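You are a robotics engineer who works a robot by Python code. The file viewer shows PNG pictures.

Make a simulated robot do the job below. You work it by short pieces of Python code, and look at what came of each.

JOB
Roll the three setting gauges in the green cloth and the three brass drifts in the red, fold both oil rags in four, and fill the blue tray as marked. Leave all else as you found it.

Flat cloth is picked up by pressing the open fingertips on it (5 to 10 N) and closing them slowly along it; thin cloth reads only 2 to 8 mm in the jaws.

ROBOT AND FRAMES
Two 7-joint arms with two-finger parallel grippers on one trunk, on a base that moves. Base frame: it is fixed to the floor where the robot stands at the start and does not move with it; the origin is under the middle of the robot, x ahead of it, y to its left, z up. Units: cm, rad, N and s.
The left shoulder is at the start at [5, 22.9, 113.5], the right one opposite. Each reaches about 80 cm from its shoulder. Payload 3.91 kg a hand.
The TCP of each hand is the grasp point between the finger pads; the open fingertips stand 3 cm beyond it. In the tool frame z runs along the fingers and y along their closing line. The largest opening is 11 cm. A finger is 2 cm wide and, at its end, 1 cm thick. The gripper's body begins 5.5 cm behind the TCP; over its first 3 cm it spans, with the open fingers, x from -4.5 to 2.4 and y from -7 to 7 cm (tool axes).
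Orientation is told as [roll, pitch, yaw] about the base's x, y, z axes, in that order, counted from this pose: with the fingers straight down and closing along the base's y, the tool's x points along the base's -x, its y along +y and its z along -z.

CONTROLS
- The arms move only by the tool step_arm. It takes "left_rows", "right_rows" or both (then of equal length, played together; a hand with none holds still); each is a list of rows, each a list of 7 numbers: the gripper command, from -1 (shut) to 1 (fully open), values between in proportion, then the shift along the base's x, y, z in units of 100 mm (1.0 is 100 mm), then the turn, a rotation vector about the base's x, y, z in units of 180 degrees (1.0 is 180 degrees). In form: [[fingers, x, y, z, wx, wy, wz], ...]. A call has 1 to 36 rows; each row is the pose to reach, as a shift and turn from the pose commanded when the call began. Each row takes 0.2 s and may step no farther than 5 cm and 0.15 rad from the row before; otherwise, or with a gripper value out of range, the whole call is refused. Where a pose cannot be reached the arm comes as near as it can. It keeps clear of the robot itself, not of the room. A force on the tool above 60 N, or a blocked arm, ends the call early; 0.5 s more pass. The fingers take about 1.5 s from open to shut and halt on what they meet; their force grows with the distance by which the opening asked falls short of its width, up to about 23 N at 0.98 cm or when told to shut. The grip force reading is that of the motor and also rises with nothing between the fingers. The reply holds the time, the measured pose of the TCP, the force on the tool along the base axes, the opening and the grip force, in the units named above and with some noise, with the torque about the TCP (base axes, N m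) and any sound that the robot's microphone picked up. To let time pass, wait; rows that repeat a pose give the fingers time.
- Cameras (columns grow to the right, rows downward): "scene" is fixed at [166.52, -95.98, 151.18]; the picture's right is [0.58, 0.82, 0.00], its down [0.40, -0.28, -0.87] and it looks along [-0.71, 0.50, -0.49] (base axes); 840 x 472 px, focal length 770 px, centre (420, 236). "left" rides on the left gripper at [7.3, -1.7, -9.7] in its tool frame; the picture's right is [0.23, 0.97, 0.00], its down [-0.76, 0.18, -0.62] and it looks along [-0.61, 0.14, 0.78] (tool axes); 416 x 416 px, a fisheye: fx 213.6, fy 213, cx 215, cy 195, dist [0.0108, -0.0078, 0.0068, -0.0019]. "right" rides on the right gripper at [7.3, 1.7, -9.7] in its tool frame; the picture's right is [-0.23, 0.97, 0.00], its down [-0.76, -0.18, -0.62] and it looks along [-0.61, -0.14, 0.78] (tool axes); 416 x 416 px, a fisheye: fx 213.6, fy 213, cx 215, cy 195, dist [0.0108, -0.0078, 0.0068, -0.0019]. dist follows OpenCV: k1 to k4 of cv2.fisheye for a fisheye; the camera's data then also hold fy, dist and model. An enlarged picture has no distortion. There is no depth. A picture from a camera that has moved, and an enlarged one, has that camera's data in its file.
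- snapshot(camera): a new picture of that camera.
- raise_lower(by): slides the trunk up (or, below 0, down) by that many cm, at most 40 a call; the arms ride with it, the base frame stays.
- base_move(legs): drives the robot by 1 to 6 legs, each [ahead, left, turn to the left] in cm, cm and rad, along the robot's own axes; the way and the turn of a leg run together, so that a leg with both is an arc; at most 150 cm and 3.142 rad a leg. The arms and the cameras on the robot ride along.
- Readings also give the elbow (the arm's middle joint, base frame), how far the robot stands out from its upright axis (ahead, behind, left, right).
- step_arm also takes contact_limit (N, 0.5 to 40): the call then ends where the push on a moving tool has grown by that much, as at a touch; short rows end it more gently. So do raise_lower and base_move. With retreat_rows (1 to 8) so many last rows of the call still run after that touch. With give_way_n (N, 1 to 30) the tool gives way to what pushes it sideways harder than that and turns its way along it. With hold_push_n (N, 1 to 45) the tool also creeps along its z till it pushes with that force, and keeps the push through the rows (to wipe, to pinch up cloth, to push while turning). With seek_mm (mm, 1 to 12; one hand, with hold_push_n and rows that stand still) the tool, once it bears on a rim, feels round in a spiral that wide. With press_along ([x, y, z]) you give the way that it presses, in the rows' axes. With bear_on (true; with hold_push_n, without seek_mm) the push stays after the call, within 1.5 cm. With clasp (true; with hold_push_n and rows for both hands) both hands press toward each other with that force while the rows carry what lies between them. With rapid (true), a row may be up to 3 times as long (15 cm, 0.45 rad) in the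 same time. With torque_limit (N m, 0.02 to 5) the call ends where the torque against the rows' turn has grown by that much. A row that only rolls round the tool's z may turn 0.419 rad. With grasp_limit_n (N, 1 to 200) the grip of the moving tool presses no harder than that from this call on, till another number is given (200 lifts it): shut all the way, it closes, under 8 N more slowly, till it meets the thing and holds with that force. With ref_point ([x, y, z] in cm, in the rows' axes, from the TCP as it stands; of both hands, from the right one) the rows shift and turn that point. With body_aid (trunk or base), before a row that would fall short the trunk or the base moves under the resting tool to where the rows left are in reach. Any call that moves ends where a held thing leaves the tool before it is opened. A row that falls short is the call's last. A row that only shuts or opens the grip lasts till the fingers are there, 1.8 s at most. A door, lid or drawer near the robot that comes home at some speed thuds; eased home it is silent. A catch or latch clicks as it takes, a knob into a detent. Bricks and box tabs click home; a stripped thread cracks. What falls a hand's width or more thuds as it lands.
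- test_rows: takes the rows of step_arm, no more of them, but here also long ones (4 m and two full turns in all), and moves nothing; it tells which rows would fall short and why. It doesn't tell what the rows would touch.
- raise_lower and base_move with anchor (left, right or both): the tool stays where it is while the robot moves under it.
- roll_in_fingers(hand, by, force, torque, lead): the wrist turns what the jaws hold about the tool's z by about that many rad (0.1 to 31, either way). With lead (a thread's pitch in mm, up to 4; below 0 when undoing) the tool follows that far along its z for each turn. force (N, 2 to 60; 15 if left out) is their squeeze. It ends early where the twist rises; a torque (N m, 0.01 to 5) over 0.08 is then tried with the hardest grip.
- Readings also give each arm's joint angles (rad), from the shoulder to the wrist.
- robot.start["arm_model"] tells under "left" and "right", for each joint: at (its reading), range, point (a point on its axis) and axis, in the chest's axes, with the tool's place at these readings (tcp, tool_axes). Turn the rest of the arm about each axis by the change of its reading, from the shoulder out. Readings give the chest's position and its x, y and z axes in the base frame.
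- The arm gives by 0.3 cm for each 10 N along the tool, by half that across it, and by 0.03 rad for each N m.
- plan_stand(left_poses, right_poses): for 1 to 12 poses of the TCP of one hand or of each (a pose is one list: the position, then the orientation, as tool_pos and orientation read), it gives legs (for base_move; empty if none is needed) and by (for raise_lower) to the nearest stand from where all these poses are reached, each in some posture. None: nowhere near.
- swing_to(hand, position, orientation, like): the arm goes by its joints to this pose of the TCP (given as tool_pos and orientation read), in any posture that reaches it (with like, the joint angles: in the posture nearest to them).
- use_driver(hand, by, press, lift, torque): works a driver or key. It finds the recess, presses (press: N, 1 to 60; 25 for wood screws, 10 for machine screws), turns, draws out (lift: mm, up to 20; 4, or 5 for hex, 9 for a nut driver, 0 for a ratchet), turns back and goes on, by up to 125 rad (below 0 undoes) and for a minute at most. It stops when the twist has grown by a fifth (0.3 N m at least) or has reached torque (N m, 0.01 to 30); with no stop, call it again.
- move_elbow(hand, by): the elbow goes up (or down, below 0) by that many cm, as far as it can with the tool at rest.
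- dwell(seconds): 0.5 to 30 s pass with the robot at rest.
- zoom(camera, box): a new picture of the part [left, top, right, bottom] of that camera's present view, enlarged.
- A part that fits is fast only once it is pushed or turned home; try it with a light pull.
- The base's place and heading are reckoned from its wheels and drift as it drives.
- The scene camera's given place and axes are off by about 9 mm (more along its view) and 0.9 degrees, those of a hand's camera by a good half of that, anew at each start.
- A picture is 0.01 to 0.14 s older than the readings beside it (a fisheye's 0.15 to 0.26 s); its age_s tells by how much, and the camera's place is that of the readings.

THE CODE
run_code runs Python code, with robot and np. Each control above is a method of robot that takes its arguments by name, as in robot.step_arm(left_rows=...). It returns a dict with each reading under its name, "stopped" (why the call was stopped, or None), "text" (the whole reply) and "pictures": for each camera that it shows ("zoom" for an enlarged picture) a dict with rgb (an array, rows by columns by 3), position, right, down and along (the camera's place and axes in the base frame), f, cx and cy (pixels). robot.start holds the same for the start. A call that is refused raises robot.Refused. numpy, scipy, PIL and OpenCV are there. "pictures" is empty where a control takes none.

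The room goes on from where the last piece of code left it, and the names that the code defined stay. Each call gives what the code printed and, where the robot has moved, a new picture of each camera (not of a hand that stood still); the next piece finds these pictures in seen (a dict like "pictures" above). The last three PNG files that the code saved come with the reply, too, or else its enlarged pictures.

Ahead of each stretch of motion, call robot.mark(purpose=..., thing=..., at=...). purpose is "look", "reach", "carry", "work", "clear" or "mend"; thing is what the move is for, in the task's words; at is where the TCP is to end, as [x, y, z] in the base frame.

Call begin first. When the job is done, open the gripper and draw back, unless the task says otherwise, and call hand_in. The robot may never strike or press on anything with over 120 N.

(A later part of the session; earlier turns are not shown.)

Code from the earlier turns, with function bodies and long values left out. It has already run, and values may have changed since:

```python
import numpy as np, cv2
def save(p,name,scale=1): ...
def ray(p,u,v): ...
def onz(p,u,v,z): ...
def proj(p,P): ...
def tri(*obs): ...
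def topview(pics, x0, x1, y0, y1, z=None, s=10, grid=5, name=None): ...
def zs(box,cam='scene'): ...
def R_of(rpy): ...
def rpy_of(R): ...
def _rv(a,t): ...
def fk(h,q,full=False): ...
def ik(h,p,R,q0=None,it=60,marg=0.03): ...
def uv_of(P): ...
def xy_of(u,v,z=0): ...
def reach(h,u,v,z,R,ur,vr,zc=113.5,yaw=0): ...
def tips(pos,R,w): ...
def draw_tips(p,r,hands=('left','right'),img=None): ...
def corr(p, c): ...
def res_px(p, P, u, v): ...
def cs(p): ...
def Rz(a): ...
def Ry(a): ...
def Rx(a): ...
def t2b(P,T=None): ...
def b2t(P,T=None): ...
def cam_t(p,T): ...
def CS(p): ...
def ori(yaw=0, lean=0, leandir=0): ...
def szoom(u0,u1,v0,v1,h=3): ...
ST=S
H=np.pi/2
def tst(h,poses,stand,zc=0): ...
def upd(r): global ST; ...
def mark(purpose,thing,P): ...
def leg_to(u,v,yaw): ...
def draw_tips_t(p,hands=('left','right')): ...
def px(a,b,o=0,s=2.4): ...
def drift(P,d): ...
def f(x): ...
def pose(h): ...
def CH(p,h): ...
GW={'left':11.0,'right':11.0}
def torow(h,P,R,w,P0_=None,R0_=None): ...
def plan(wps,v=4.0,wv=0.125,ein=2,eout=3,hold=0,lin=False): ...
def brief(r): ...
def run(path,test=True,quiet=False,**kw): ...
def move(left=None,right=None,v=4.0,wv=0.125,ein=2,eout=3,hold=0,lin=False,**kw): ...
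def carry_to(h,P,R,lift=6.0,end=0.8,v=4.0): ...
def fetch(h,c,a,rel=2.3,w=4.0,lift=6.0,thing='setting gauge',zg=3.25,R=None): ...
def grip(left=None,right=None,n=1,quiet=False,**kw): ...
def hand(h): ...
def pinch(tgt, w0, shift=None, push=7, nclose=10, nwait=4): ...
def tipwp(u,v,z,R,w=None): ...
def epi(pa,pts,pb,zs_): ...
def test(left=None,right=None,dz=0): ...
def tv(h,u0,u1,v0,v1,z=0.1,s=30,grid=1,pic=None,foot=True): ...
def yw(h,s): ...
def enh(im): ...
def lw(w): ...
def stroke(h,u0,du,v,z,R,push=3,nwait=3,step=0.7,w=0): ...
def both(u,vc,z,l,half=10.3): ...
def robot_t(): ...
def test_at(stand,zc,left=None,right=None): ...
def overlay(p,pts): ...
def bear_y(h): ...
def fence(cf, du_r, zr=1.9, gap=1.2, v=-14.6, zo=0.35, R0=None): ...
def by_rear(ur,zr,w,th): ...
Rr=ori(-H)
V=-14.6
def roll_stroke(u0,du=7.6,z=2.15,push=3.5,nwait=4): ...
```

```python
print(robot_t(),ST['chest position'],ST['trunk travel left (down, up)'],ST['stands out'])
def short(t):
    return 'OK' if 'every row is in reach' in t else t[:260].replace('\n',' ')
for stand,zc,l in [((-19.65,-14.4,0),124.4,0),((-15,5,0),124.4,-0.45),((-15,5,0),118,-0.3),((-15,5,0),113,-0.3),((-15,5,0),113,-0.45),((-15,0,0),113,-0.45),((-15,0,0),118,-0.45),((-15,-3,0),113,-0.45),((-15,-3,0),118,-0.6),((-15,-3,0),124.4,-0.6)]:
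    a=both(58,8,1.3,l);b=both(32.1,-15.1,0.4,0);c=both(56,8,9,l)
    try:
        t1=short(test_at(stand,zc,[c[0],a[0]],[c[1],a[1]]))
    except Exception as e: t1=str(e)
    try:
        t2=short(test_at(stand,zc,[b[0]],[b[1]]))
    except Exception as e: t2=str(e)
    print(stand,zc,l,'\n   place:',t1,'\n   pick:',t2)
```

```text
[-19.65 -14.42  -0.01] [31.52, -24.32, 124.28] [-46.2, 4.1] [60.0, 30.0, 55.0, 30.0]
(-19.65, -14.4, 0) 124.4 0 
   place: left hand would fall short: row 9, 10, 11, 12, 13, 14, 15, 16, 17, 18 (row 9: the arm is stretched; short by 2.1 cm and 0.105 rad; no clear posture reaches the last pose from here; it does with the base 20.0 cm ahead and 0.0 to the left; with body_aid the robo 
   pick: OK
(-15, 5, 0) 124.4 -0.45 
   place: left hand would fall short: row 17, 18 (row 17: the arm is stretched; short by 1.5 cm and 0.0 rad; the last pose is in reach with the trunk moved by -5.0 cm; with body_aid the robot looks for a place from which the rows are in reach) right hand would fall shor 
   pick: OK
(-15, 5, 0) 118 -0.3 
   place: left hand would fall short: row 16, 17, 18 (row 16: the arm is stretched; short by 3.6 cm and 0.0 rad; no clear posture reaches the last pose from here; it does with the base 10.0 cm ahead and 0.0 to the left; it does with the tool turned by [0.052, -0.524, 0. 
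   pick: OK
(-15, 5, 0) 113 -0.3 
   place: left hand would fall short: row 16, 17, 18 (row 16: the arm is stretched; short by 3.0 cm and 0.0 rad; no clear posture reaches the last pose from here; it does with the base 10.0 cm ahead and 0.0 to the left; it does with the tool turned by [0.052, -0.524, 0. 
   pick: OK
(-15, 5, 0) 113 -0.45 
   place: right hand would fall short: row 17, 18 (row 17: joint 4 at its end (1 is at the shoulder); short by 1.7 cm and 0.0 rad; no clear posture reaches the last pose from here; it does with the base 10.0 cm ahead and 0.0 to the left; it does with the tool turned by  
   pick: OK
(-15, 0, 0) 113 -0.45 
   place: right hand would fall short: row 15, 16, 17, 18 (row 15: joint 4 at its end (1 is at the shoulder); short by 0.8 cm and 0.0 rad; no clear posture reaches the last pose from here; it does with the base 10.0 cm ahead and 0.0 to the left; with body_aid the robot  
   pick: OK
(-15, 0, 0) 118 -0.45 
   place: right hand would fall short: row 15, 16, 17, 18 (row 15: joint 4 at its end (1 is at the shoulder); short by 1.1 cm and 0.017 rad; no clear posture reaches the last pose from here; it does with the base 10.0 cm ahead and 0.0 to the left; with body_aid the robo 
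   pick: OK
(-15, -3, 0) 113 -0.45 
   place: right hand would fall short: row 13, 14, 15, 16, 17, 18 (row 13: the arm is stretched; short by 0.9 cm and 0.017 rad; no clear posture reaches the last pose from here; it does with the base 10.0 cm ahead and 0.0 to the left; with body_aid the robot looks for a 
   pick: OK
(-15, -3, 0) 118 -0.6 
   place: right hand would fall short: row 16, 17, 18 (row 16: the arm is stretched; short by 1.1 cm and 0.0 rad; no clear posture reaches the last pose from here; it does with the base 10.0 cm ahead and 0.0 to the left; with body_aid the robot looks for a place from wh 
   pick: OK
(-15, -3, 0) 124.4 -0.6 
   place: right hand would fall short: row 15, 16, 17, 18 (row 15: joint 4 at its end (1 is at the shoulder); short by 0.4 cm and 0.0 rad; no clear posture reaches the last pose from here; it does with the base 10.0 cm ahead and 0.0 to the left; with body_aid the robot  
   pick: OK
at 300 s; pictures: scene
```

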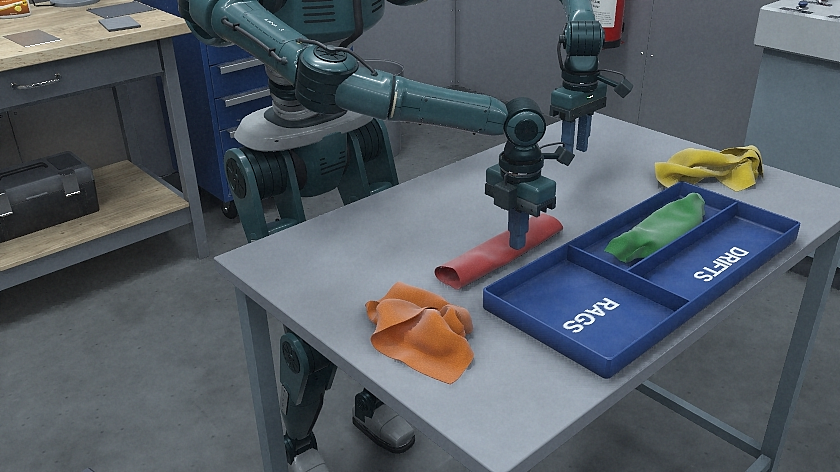

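```python
for stand,zc,l in [((-14,6,0),124.3,-0.45),((-14,6,0),124.3,-0.52),((-14,6,0),119,-0.45),((-14,6,0),115,-0.45),((-13,6,0),124.3,-0.45),((-13,6,0),119,-0.45),((-14,3,0),119,-0.5),((-14,3,0),119,-0.45),((-13,6,0),119,-0.35)]:
    a=both(57.5,7,1.3,l);c=both(57.5,7,9,l)
    t1=short(test_at(stand,zc,[c[0],a[0]],[c[1],a[1]]))
    print(stand,zc,l,t1[:200])
print(ST['robot x, y, heading'],b2t(ST['chest position']),ST['chest axes'])
zz=zs([200,60,460,460]);save(zz['rgb'] if 'rgb' in zz else zz,'z.png',1)
```

```text
(-14, 6, 0) 124.3 -0.45 right hand would fall short: row 10, 11, 16, 17, 18 (row 10: joint 4 at its end (1 is at the shoulder); short by 0.9 cm and 0.017 rad; the last pose is in reach with the trunk moved by -5.0 cm; with b
(-14, 6, 0) 124.3 -0.52 OK
(-14, 6, 0) 119 -0.45 OK
(-14, 6, 0) 115 -0.45 OK
(-13, 6, 0) 124.3 -0.45 OK
(-13, 6, 0) 119 -0.45 OK
(-14, 3, 0) 119 -0.5 OK
(-14, 3, 0) 119 -0.45 right hand would fall short: row 10, 11, 17, 18 (row 10: the arm is stretched; short by 1.1 cm and 0.035 rad; the last pose is in reach with the trunk moved by -5.0 cm; with body_aid the robot looks f
(-13, 6, 0) 119 -0.35 right hand would fall short: row 11, 12, 17, 18 (row 11: joint 4 at its end (1 is at the shoulder); short by 1.0 cm and 0.017 rad; the last pose is in reach with the trunk moved by -5.0 cm; with body_
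[31.72, -24.06, 0.094] [-19.88 -14.66 124.28] [[0.9955, 0.0949, 0.0005], [-0.0949, 0.9955, -0.0001], [-0.0005, 0.0, 1.0]]
at 300 s; pictures: scene, z.png
```

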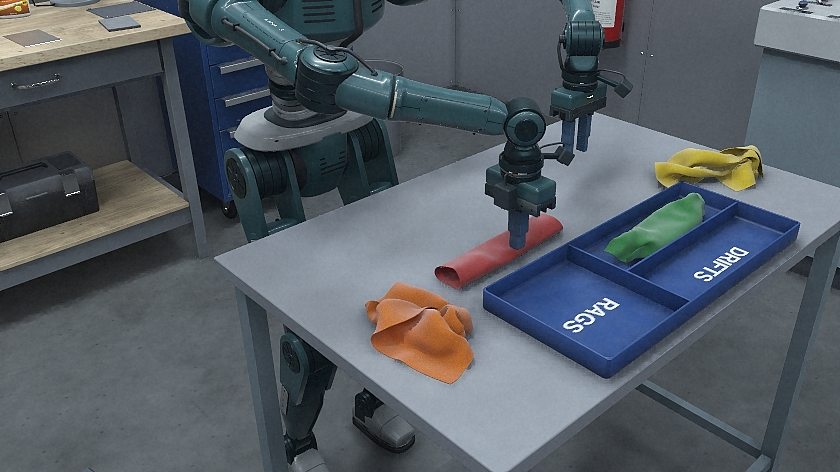

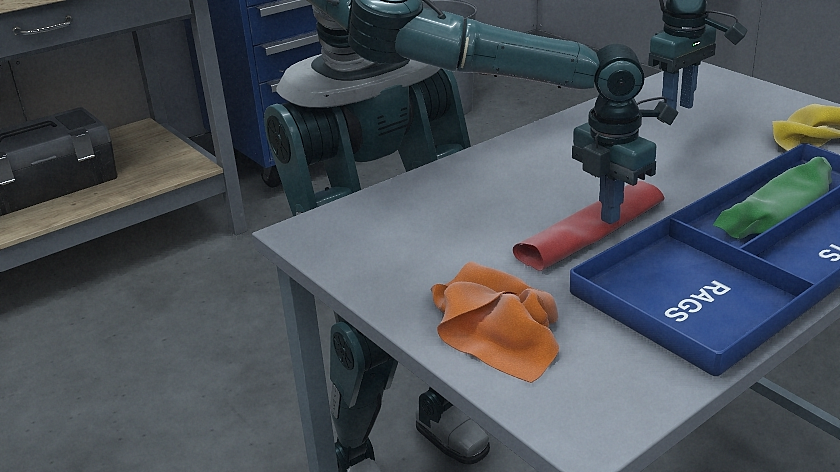

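```python
mark('reach','ends of the red roll',tipwp(32.1,-25.4,0.4,ori(-H))[0])
r=move(left=[tipwp(27,6,7,ori(2.4),6),tipwp(32.0,-4.8,4.0,ori(H),9)],right=[tipwp(34,-16,5.5,ori(-H),2.5),tipwp(32.4,-23,6,ori(-H),7),tipwp(32.2,-25.4,4.0,ori(-H),9)],v=3.0)
a=tv('left',24,42,-24,2,z=1.2,s=26);b=tv('right',24,42,-32,-6,z=1.2,s=26)
save(np.vstack([a,b]),'t.png')
save(szoom(20,44,-34,4,3)['rgb'],'z.png',1.5)
```

```text
Traceback (most recent call last):
  File "code109", line 2, in <module>
    r=move(left=[tipwp(27,6,7,ori(2.4),6),tipwp(32.0,-4.8,4.0,ori(H),9)],right=[tipwp(34,-16,5.5,ori(-H),2.5),tipwp(32.4,-23,6,ori(-H),7),tipwp(32.2,-25.4,4.0,ori(-H),9)],v=3.0)
  File "code17", line 54, in move
    return run(plan({h:w for h,w in (('left',left),('right',right)) if w is not None},v,wv,ein,eout,hold,lin),**kw)
               ~~~~^^^^^^^^^^^^^^^^^^^^^^^^^^^^^^^^^^^^^^^^^^^^^^^^^^^^^^^^^^^^^^^^^^^^^^^^^^^^^^^^^^^^^^^^^^
  File "code17", line 27, in plan
    P=np.stack([np.interp(t,s,Ps[:,j]) for j in range(3)],1) if lin or K==1 else PchipInterpolator(s,Ps)(t)
                                                                                 ~~~~~~~~~~~~~~~~~^^^^^^
ValueError: The length of `y` along `axis`=0 doesn't match the length of `x`
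at 300 s; pictures: none, as the robot has not moved
```

```python
r=move(left=[tipwp(25,11,7,ori(2.9),4.5),tipwp(29.5,1,6.5,ori(2.0),7.5),tipwp(32.0,-4.8,4.0,ori(H),9)],right=[tipwp(34,-16,5.5,ori(-H),2.5),tipwp(32.4,-23,6,ori(-H),7),tipwp(32.2,-25.4,4.0,ori(-H),9)],v=3.0)
a=tv('left',24,42,-24,2,z=1.2,s=26);b=tv('right',24,42,-32,-6,z=1.2,s=26)
save(np.vstack([a,b]),'t.png')
save(szoom(20,44,-34,4,3)['rgb'],'z.png',1.5)
```

```text
stopped: None t 304.0
  left [32.02 -4.84 91.6 ] rpy [0.   0.   1.57] w 9.04 gf 0.1 F [-0.1, -0.1, 0.1] elb z 117.99
  right [ 32.23 -25.41  91.4 ] rpy [ 0.01  0.   -1.56] w 8.94 gf 0.2 F [0.0, 0.4, -0.8] elb z 117.09
  | left joints allow a turn about the tool's z of: [2.269, -3.665]
  | right joints allow a turn about the tool's z of: [3.665, -2.269]
at 304 s; pictures: scene, right, left, t.png, z.png
```

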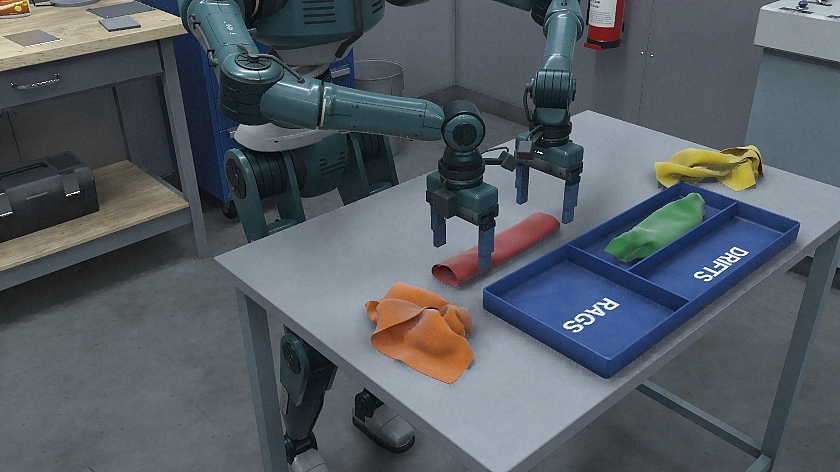

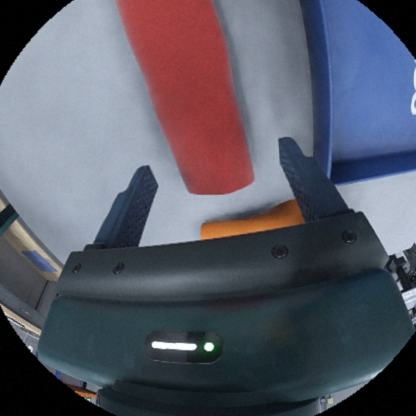

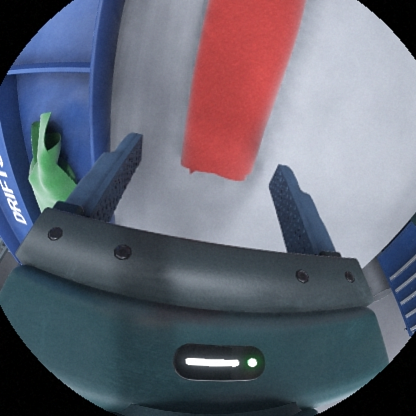

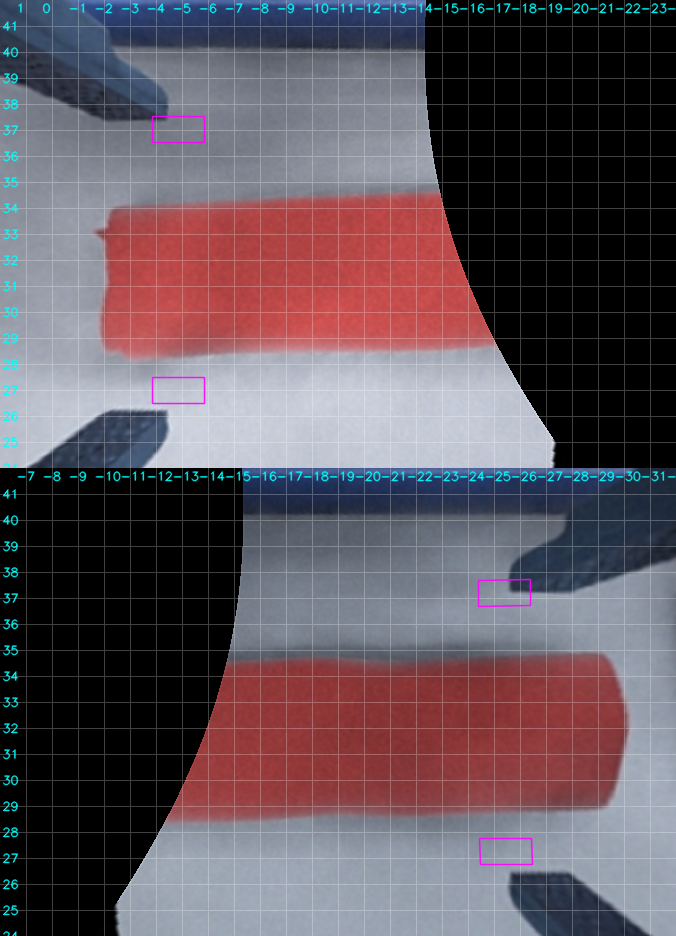

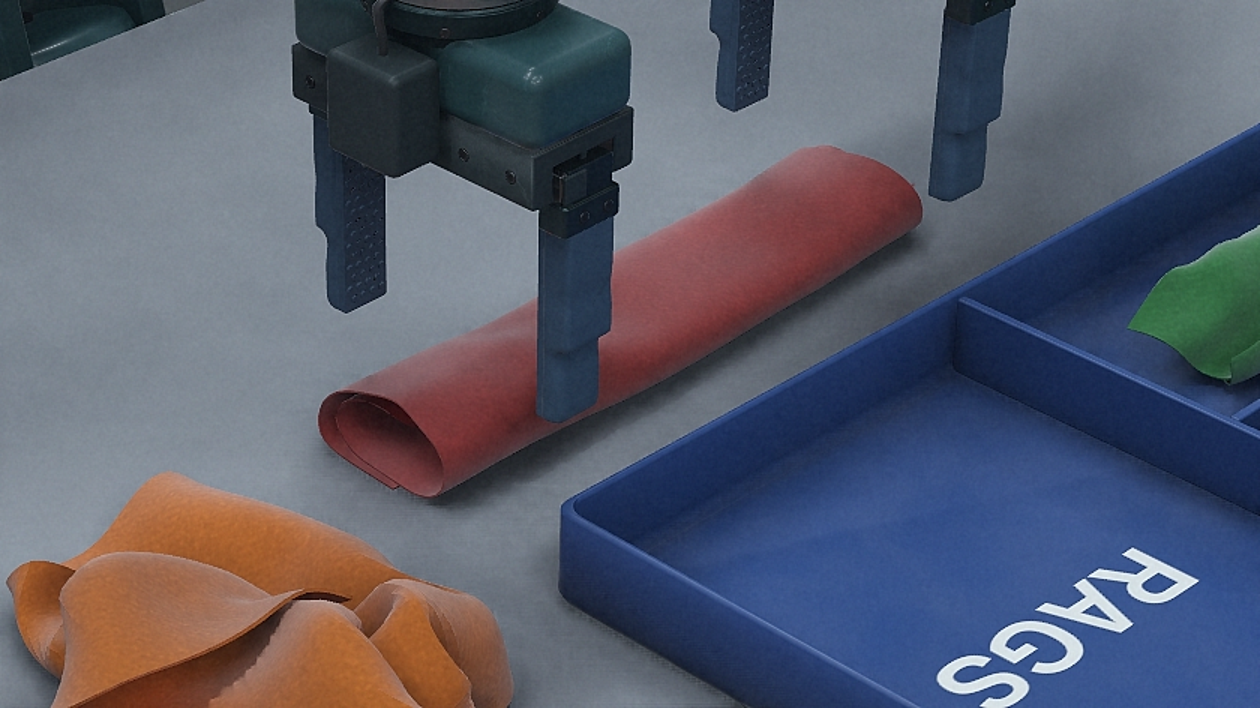

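```python
mark('reach','ends of the red roll',tipwp(31.8,-25.3,0.4,ori(-H))[0])
r=move(left=[tipwp(31.3,-4.9,0.45,ori(H),8.2)],right=[tipwp(31.8,-25.7,0.45,ori(-H),8.2)],v=1.5,quiet=True)
print(ST['left_wrist_force'],ST['right_wrist_force'])
path={'left':[],'right':[]}
for s in np.linspace(0,1,13)[1:]:
    w=8.2+(1.5-8.2)*s
    path['left'].append(tipwp(31.3,-4.9-0.4*s,0.45,ori(H),w));path['right'].append(tipwp(31.8,-25.7+0.4*s,0.45,ori(-H),w))
for h in path: path[h]+=[(path[h][-1][0],path[h][-1][1],0)]*3
r=run(path)
save(szoom(20,44,-34,4,3)['rgb'],'z.png',1.5)
```

```text
[0.1, 0.1, 0.1] [0.2, 0.4, -0.6]
stopped: None t 333.9
  left [31.28 -5.27 88.16] rpy [0.   0.   1.58] w 0.92 gf 22.4 F [-0.4, -2.0, 0.9] elb z 116.2
  right [ 31.83 -25.3   88.12] rpy [-0.    0.01 -1.57] w 0.65 gf 5.0 F [-0.3, 2.5, 0.7] elb z 115.4
  | left joints allow a turn about the tool's z of: [2.269, -3.665]
  | right joints allow a turn about the tool's z of: [3.665, -2.269]
at 334 s; pictures: scene, right, left, z.png
```

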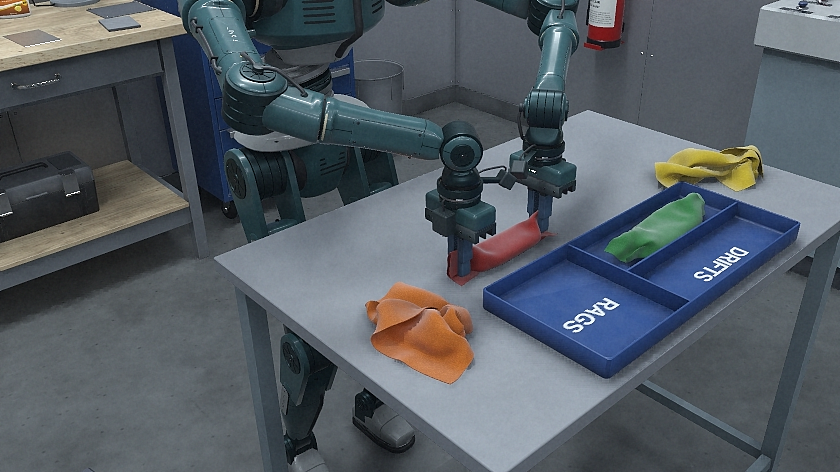

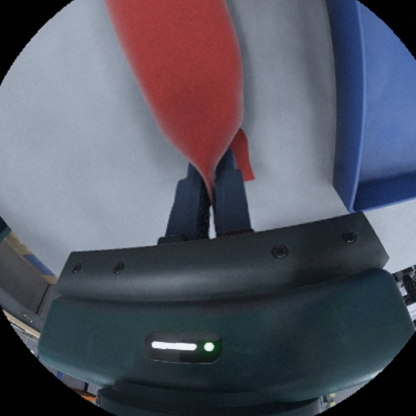

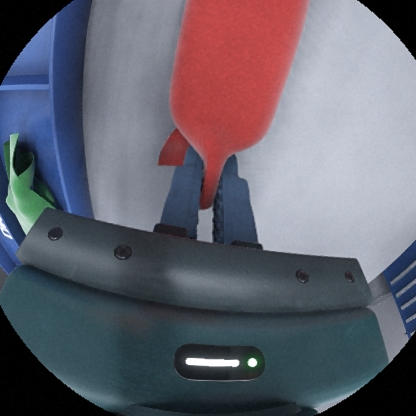

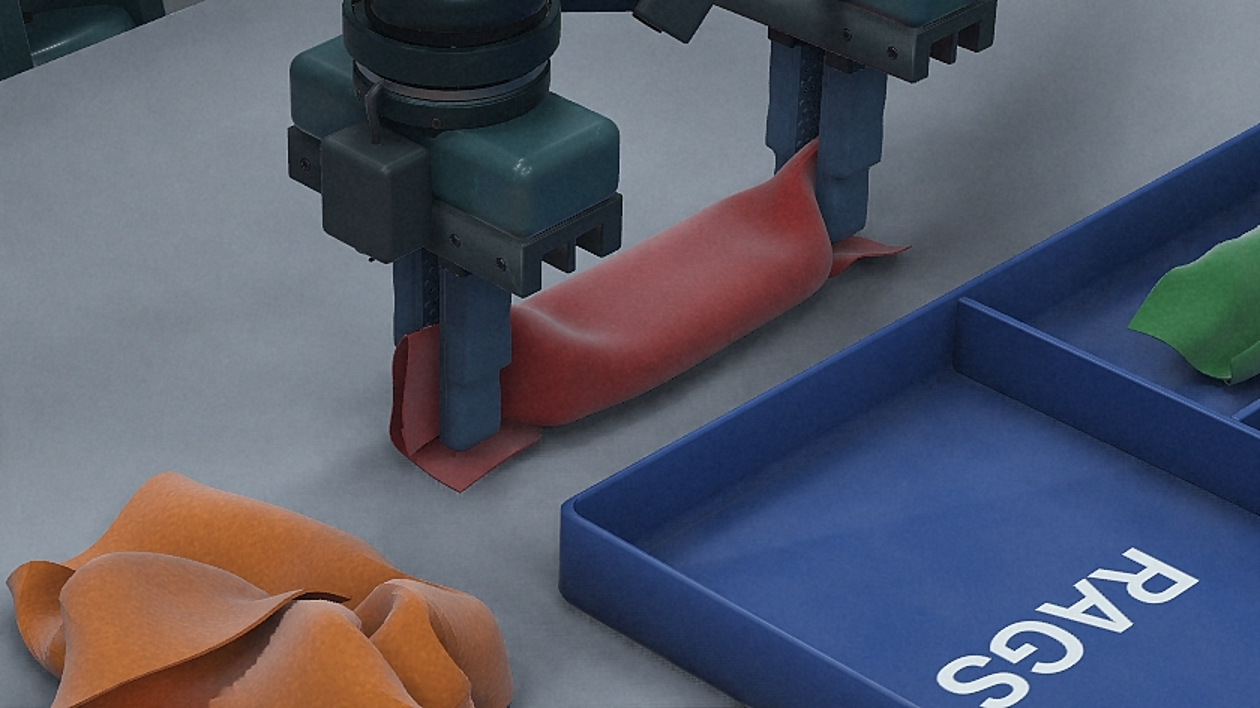

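```python
r=grip(left=0,right=0,n=1)
```

```text
stopped: None t 334.2
  left [31.28 -5.27 88.16] rpy [0.   0.   1.58] w 0.92 gf 23.0 F [-0.5, -1.9, 0.7] elb z 116.2
  right [ 31.83 -25.3   88.12] rpy [-0.    0.01 -1.57] w 0.65 gf 4.9 F [-0.2, 2.5, 0.6] elb z 115.4
  | left joints allow a turn about the tool's z of: [2.269, -3.665]
  | right joints allow a turn about the tool's z of: [3.665, -2.269]
at 334 s; pictures: scene
```

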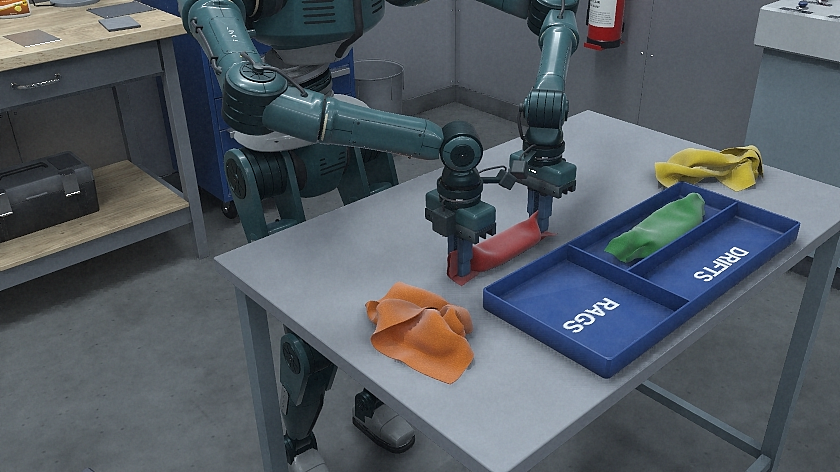

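```python
r=upd(robot.step_arm(right_rows=[[1.7/5.5-1,0,0,0,0,0,0],[-1,0,0,0,0,0,0],[-1,0,0,0,0,0,0]]));brief(r);GW['right']=0
```

```text
stopped: None t 336.0
  left [31.29 -5.26 88.16] rpy [0.   0.   1.58] w 0.89 gf 22.7 F [-0.1, -1.6, 1.3] elb z 116.2
  right [ 31.8  -25.28  88.11] rpy [ 0.    0.01 -1.57] w 0.41 gf 23.1 F [0.5, 1.9, 0.6] elb z 115.39
  | right joints allow a turn about the tool's z of: [3.665, -2.269]
at 336 s; pictures: scene
```

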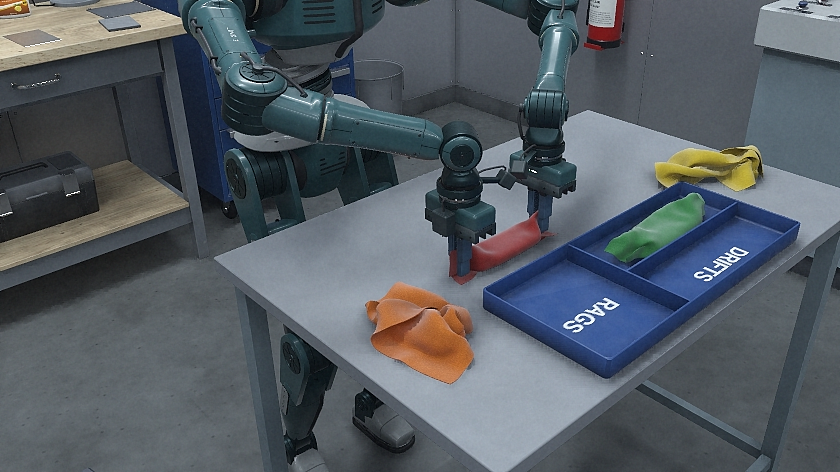

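```python
mark('carry','red roll with the drifts',tipwp(33,-25.2,9,ori(-H))[0])
r=move(left=[tipwp(31.4,-5.4,3,ori(H),0),tipwp(32.5,-5.4,9,ori(H,-0.08),0)],right=[tipwp(31.7,-25.2,3,ori(-H),0),tipwp(32.5,-25.2,9,ori(-H,-0.08),0)],v=[0.9,1.5])
save(szoom(20,44,-34,4,10)['rgb'],'z.png',1.5)
```

```text
stopped: None t 338.6
  left [32.35 -5.43 96.62] rpy [-0.08 -0.    1.56] w 0.59 gf 16.5 F [0.4, -1.3, -3.2] elb z 120.51
  right [ 32.33 -25.28  96.63] rpy [ 0.07 -0.01 -1.57] w 0.35 gf 23.0 F [0.2, 1.7, -3.2] elb z 119.61
  | left joints allow a turn about the tool's z of: [2.443, -3.491]
  | right joints allow a turn about the tool's z of: [3.665, -2.443]
at 339 s; pictures: scene, right, left, z.png
```

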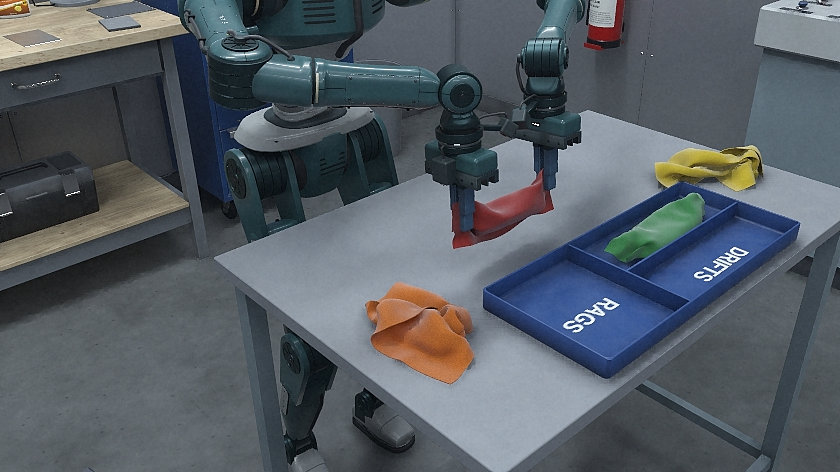

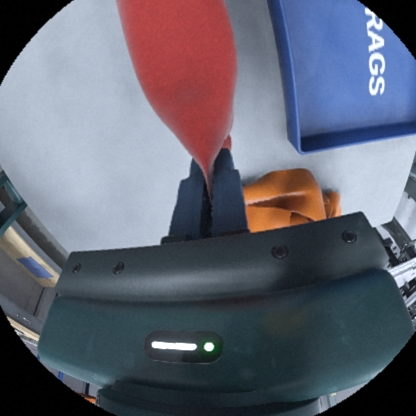

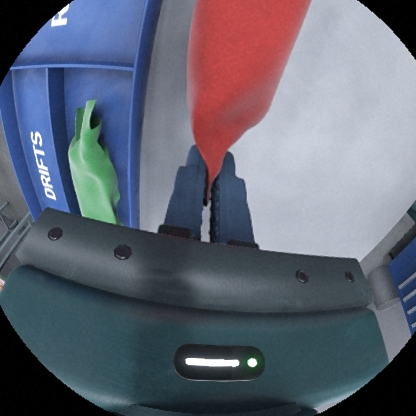

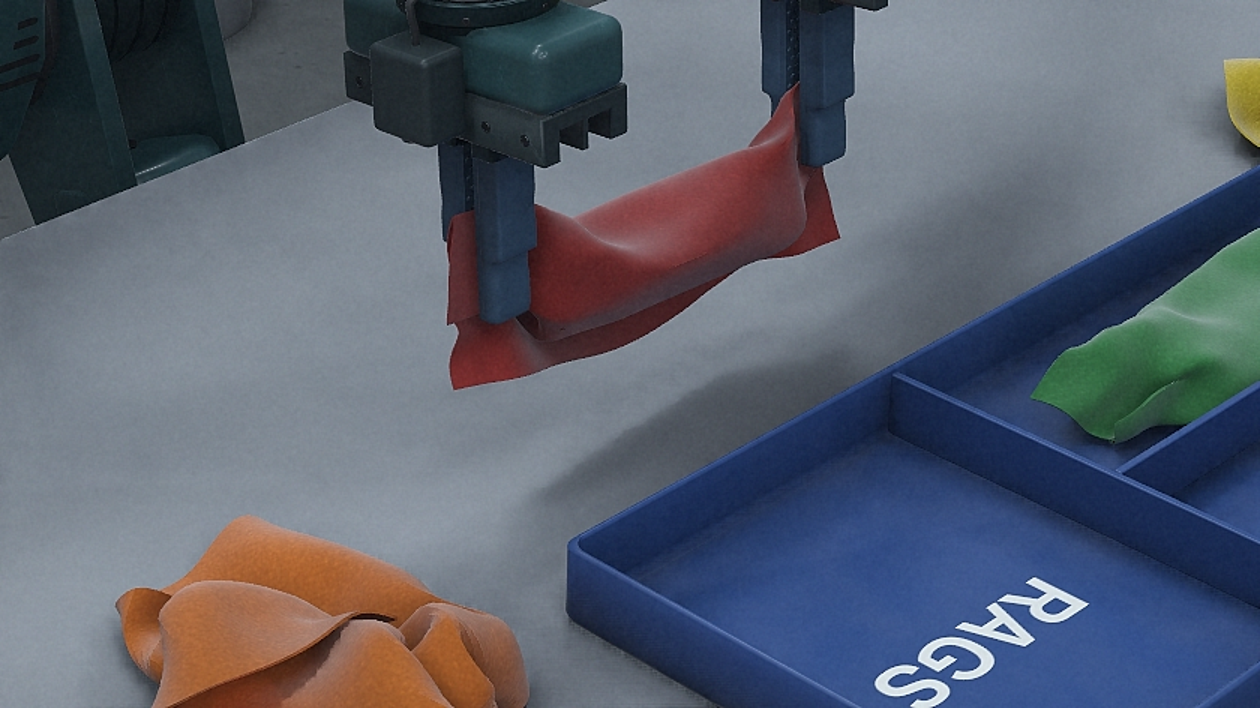

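```python
mark('carry','red roll with the drifts to DRIFTS',tipwp(57.5,-3,1.3,ori(-H,-0.5))[0])
lg=leg_to(-13.8,6,0);print(lg)
r=upd(robot.base_move(legs=[lg]));brief(r);print(robot_t(),ST['chest position'])
save(szoom(28,64,-12,26,10)['rgb'],'z.png',1.5)
a=tv('left',30,66,-12,28,z=0.3,s=16,grid=2);b=tv('right',30,66,-12,28,z=0.3,s=16,grid=2)
save(np.hstack([a,b]),'t.png')
```

```text
[5.787553471373593, 20.439973232068745, 0.006565540261157188]
stopped: None t 341.8
  left [37.99 14.78 96.58] rpy [-0.08 -0.01  1.57] w 0.59 gf 16.2 F [0.3, -1.1, -3.0] elb z 120.48
  right [38.2  -4.97 96.57] rpy [ 0.07 -0.01 -1.56] w 0.35 gf 22.7 F [0.4, 0.9, -3.3] elb z 119.59
[-13.74   5.01   0.01] [35.39, -4.14, 124.09]
at 342 s; pictures: scene, right, left, z.png, t.png
```

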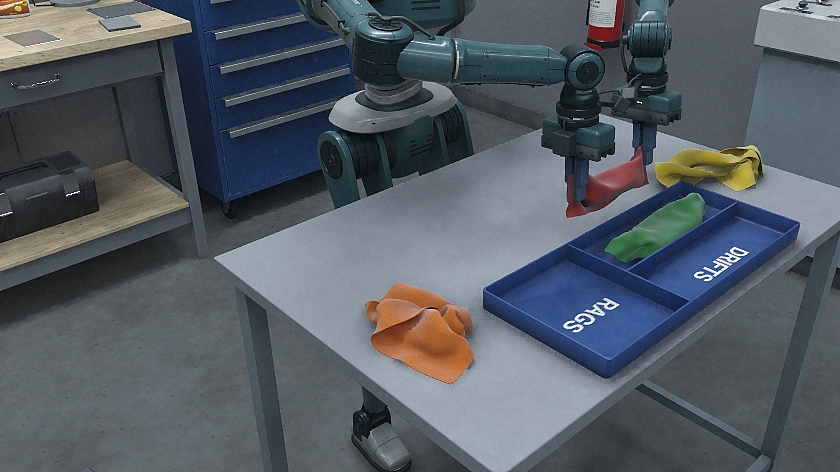

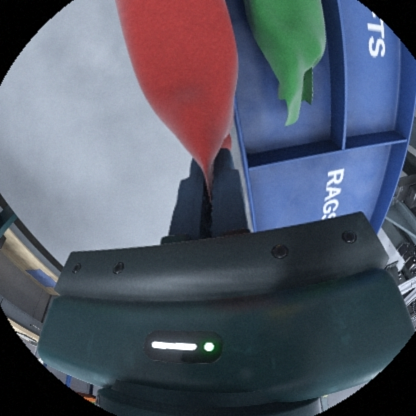

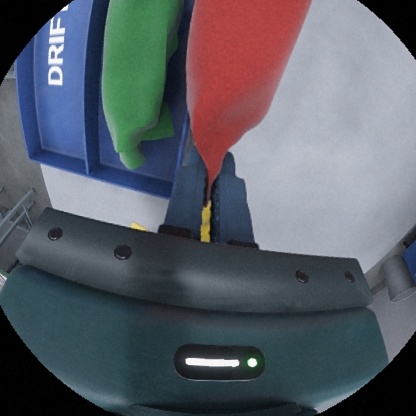

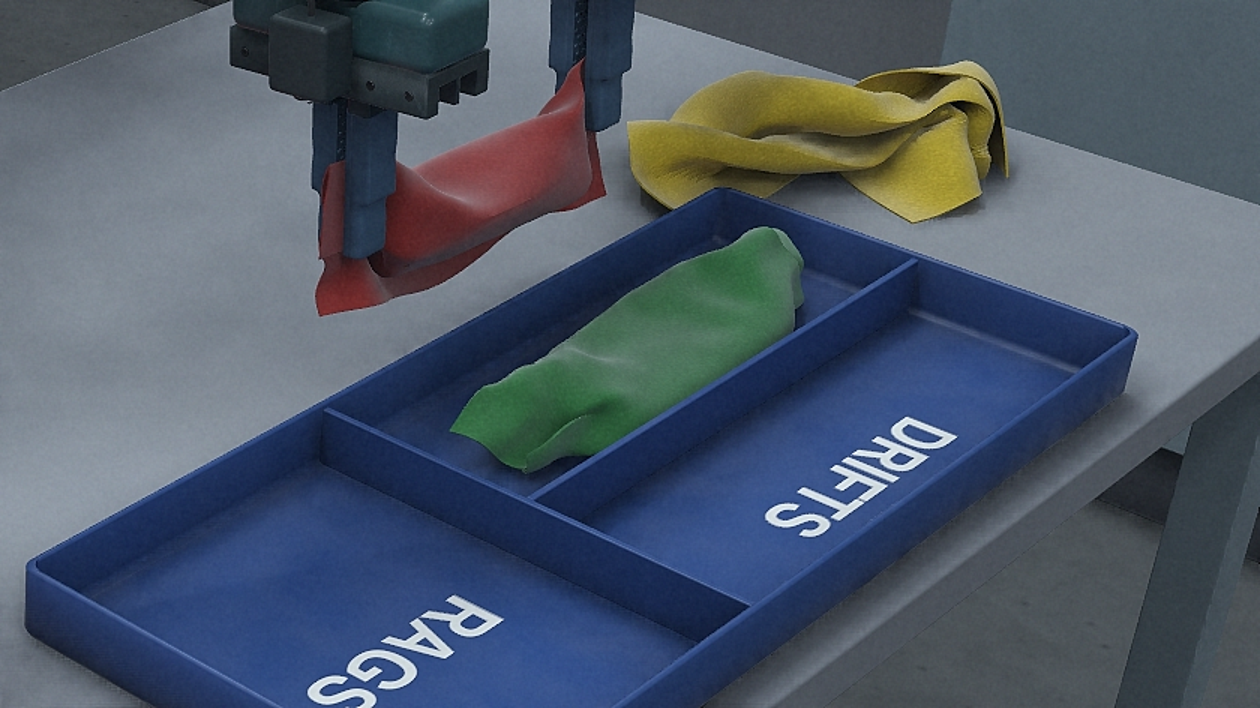

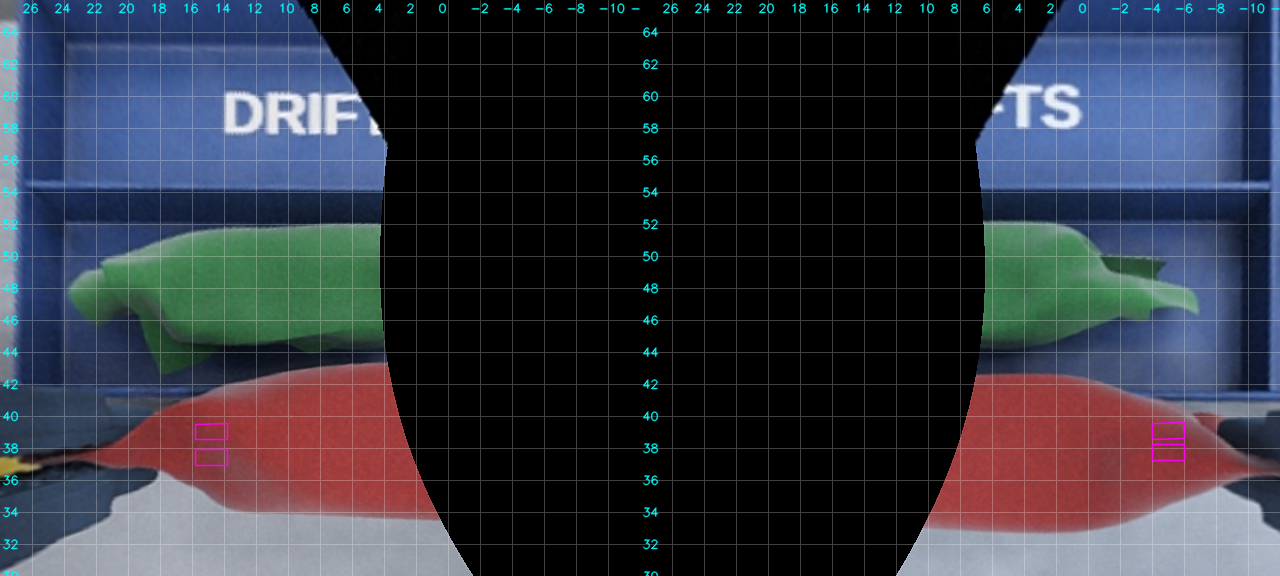

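```python
HF=9.9
def wp2(L):
    a=[both(u,7.0,z,l,half=HF) for u,z,l in L];return [x[0] for x in a],[x[1] for x in a]
for L in ([(48,10.5,-0.3),(57,9,-0.52),(58.6,4.6,-0.56)],[(48,10.5,-0.3),(57,9,-0.52),(58.6,4.6,-0.56),(57.7,1.3,-0.53)]):
    a,b=wp2(L);print(short(test(a,b)))
a,b=wp2([(48,10.5,-0.3),(57,9,-0.52),(58.6,4.6,-0.56)])
r=move(left=a,right=b,v=[2.5,2.2,1.4])
save(szoom(40,66,-12,26,10)['rgb'],'z.png',1.5)
```

```text
OK
OK
stopped: None t 345.3
  left [57.   16.97 91.78] rpy [-0.56  0.    1.57] w 0.57 gf 16.5 F [-0.2, -0.9, -2.1] elb z 116.19
  right [56.93 -2.85 91.74] rpy [ 0.56 -0.   -1.57] w 0.35 gf 23.2 F [0.7, 0.9, -4.1] elb z 116.01
  | left joints allow a turn about the tool's z of: [2.094, -4.014]
  | right joints allow a turn about the tool's z of: [4.014, -2.094]
at 345 s; pictures: scene, right, left, z.png
```

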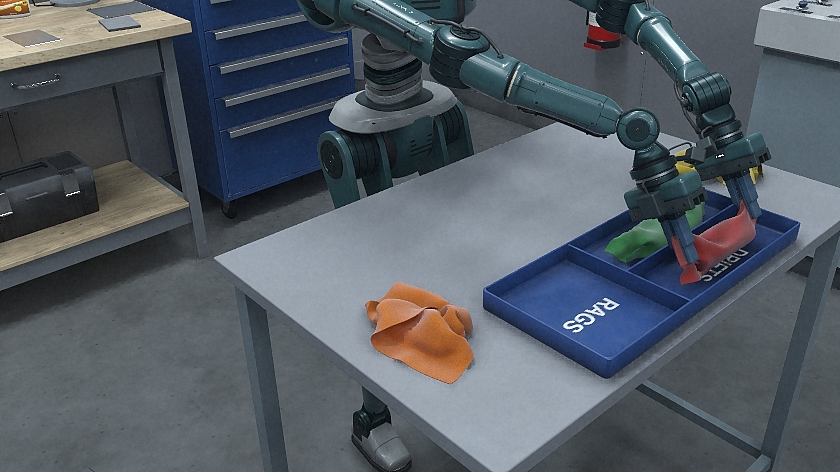

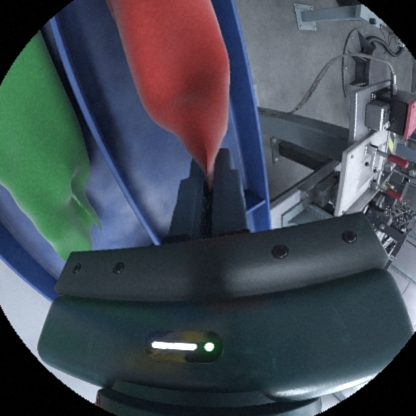

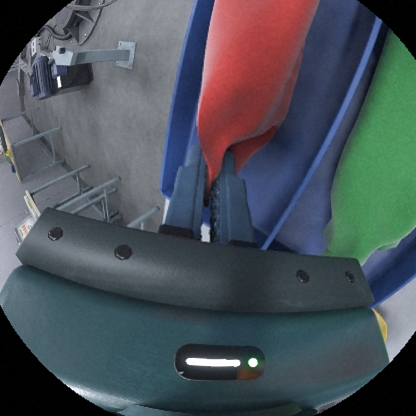

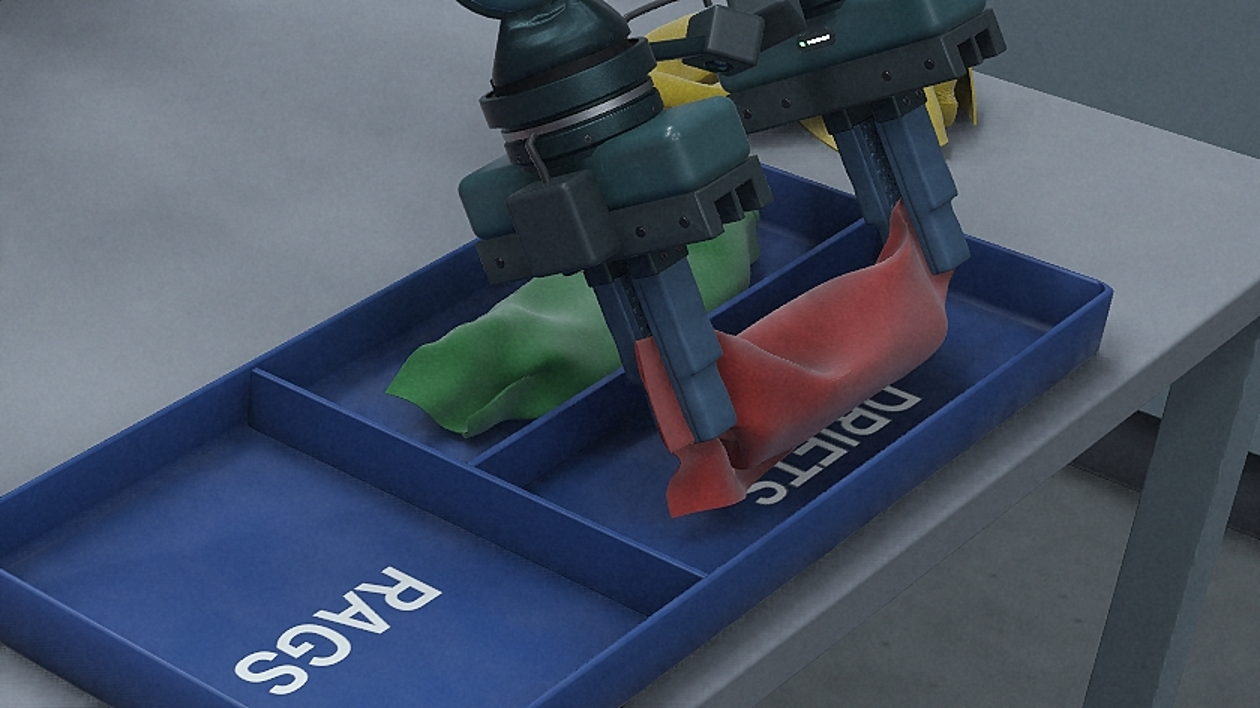

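```python
a=tv('left',44,68,-2,28,z=3.3,s=20,grid=2);b=tv('right',44,68,-14,16,z=3.3,s=20,grid=2)
save(np.hstack([a,b]),'t.png')
zz=szoom(52,64,-9,10,6);save(zz['rgb'],'z.png',1.5)
```

```text
at 345 s; pictures: t.png, z.png
```

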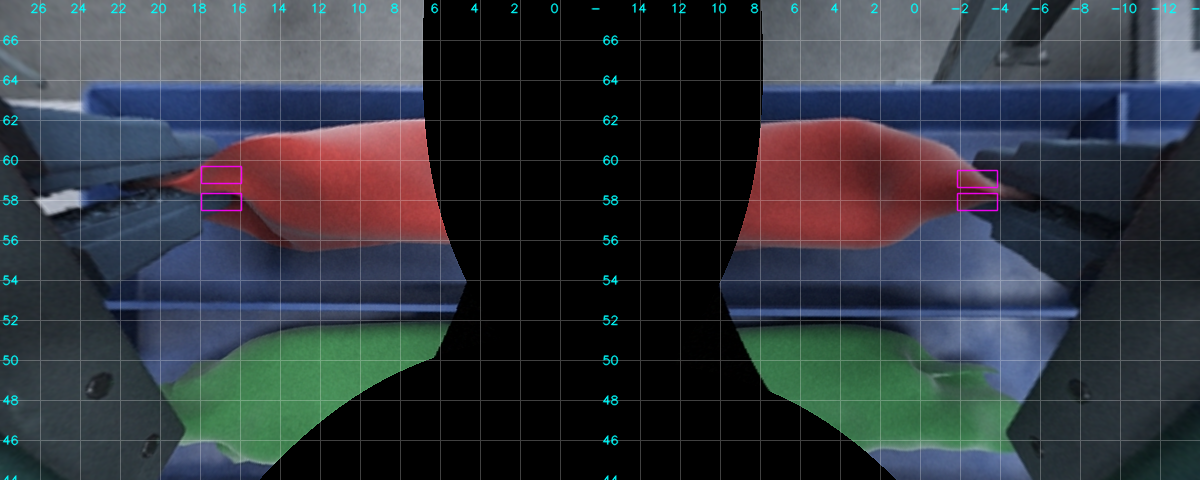

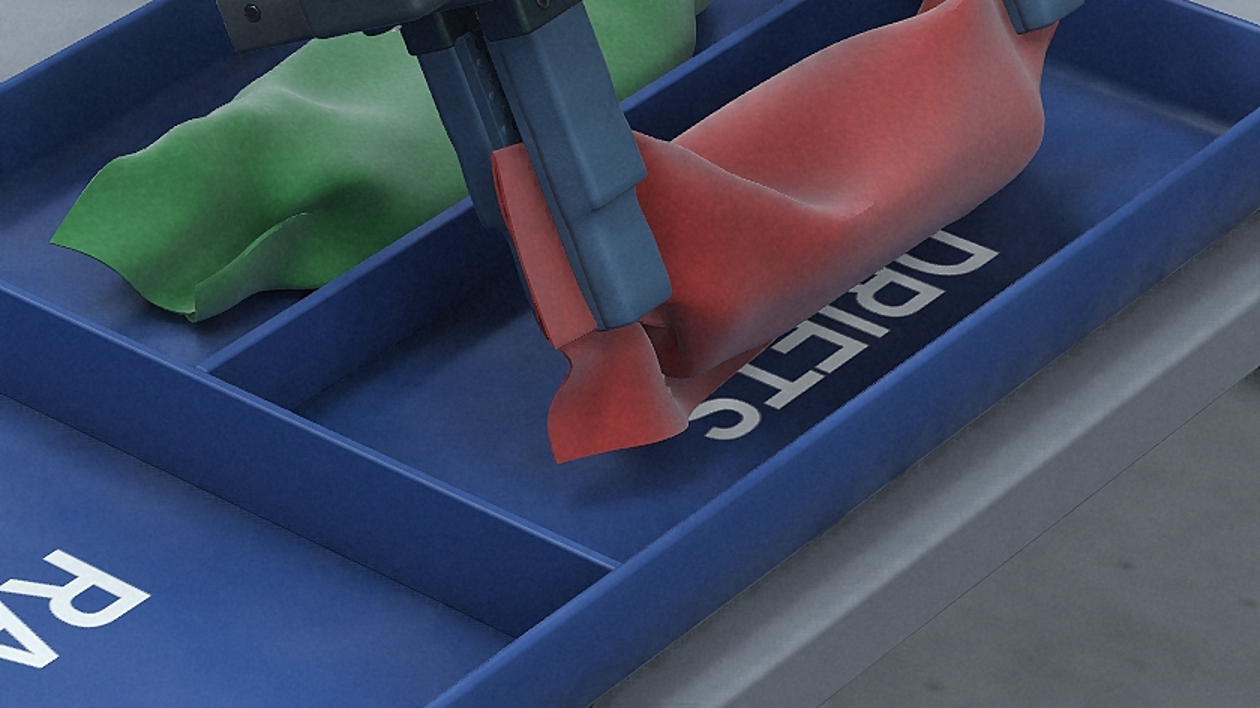

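```python
a,b=wp2([(58.8,3.5,-0.56),(57.9,2.6,-0.54),(57.3,1.7,-0.52)])
r=move(left=a,right=b,v=0.7,hold=2)
zz=szoom(50,64,-9,25,6);save(zz['rgb'],'z.png',1.5)
```

```text
stopped: None t 347.6
  left [55.78 16.88 89.06] rpy [-0.53 -0.    1.57] w 0.57 gf 16.1 F [-1.3, 0.3, 0.9] elb z 114.89
  right [55.77 -3.   89.08] rpy [ 0.53  0.01 -1.58] w 0.35 gf 22.8 F [1.8, -0.8, -0.7] elb z 114.7
  | left joints allow a turn about the tool's z of: [2.094, -4.014]
  | right joints allow a turn about the tool's z of: [4.014, -1.92]
at 348 s; pictures: scene, right, left, z.png
```

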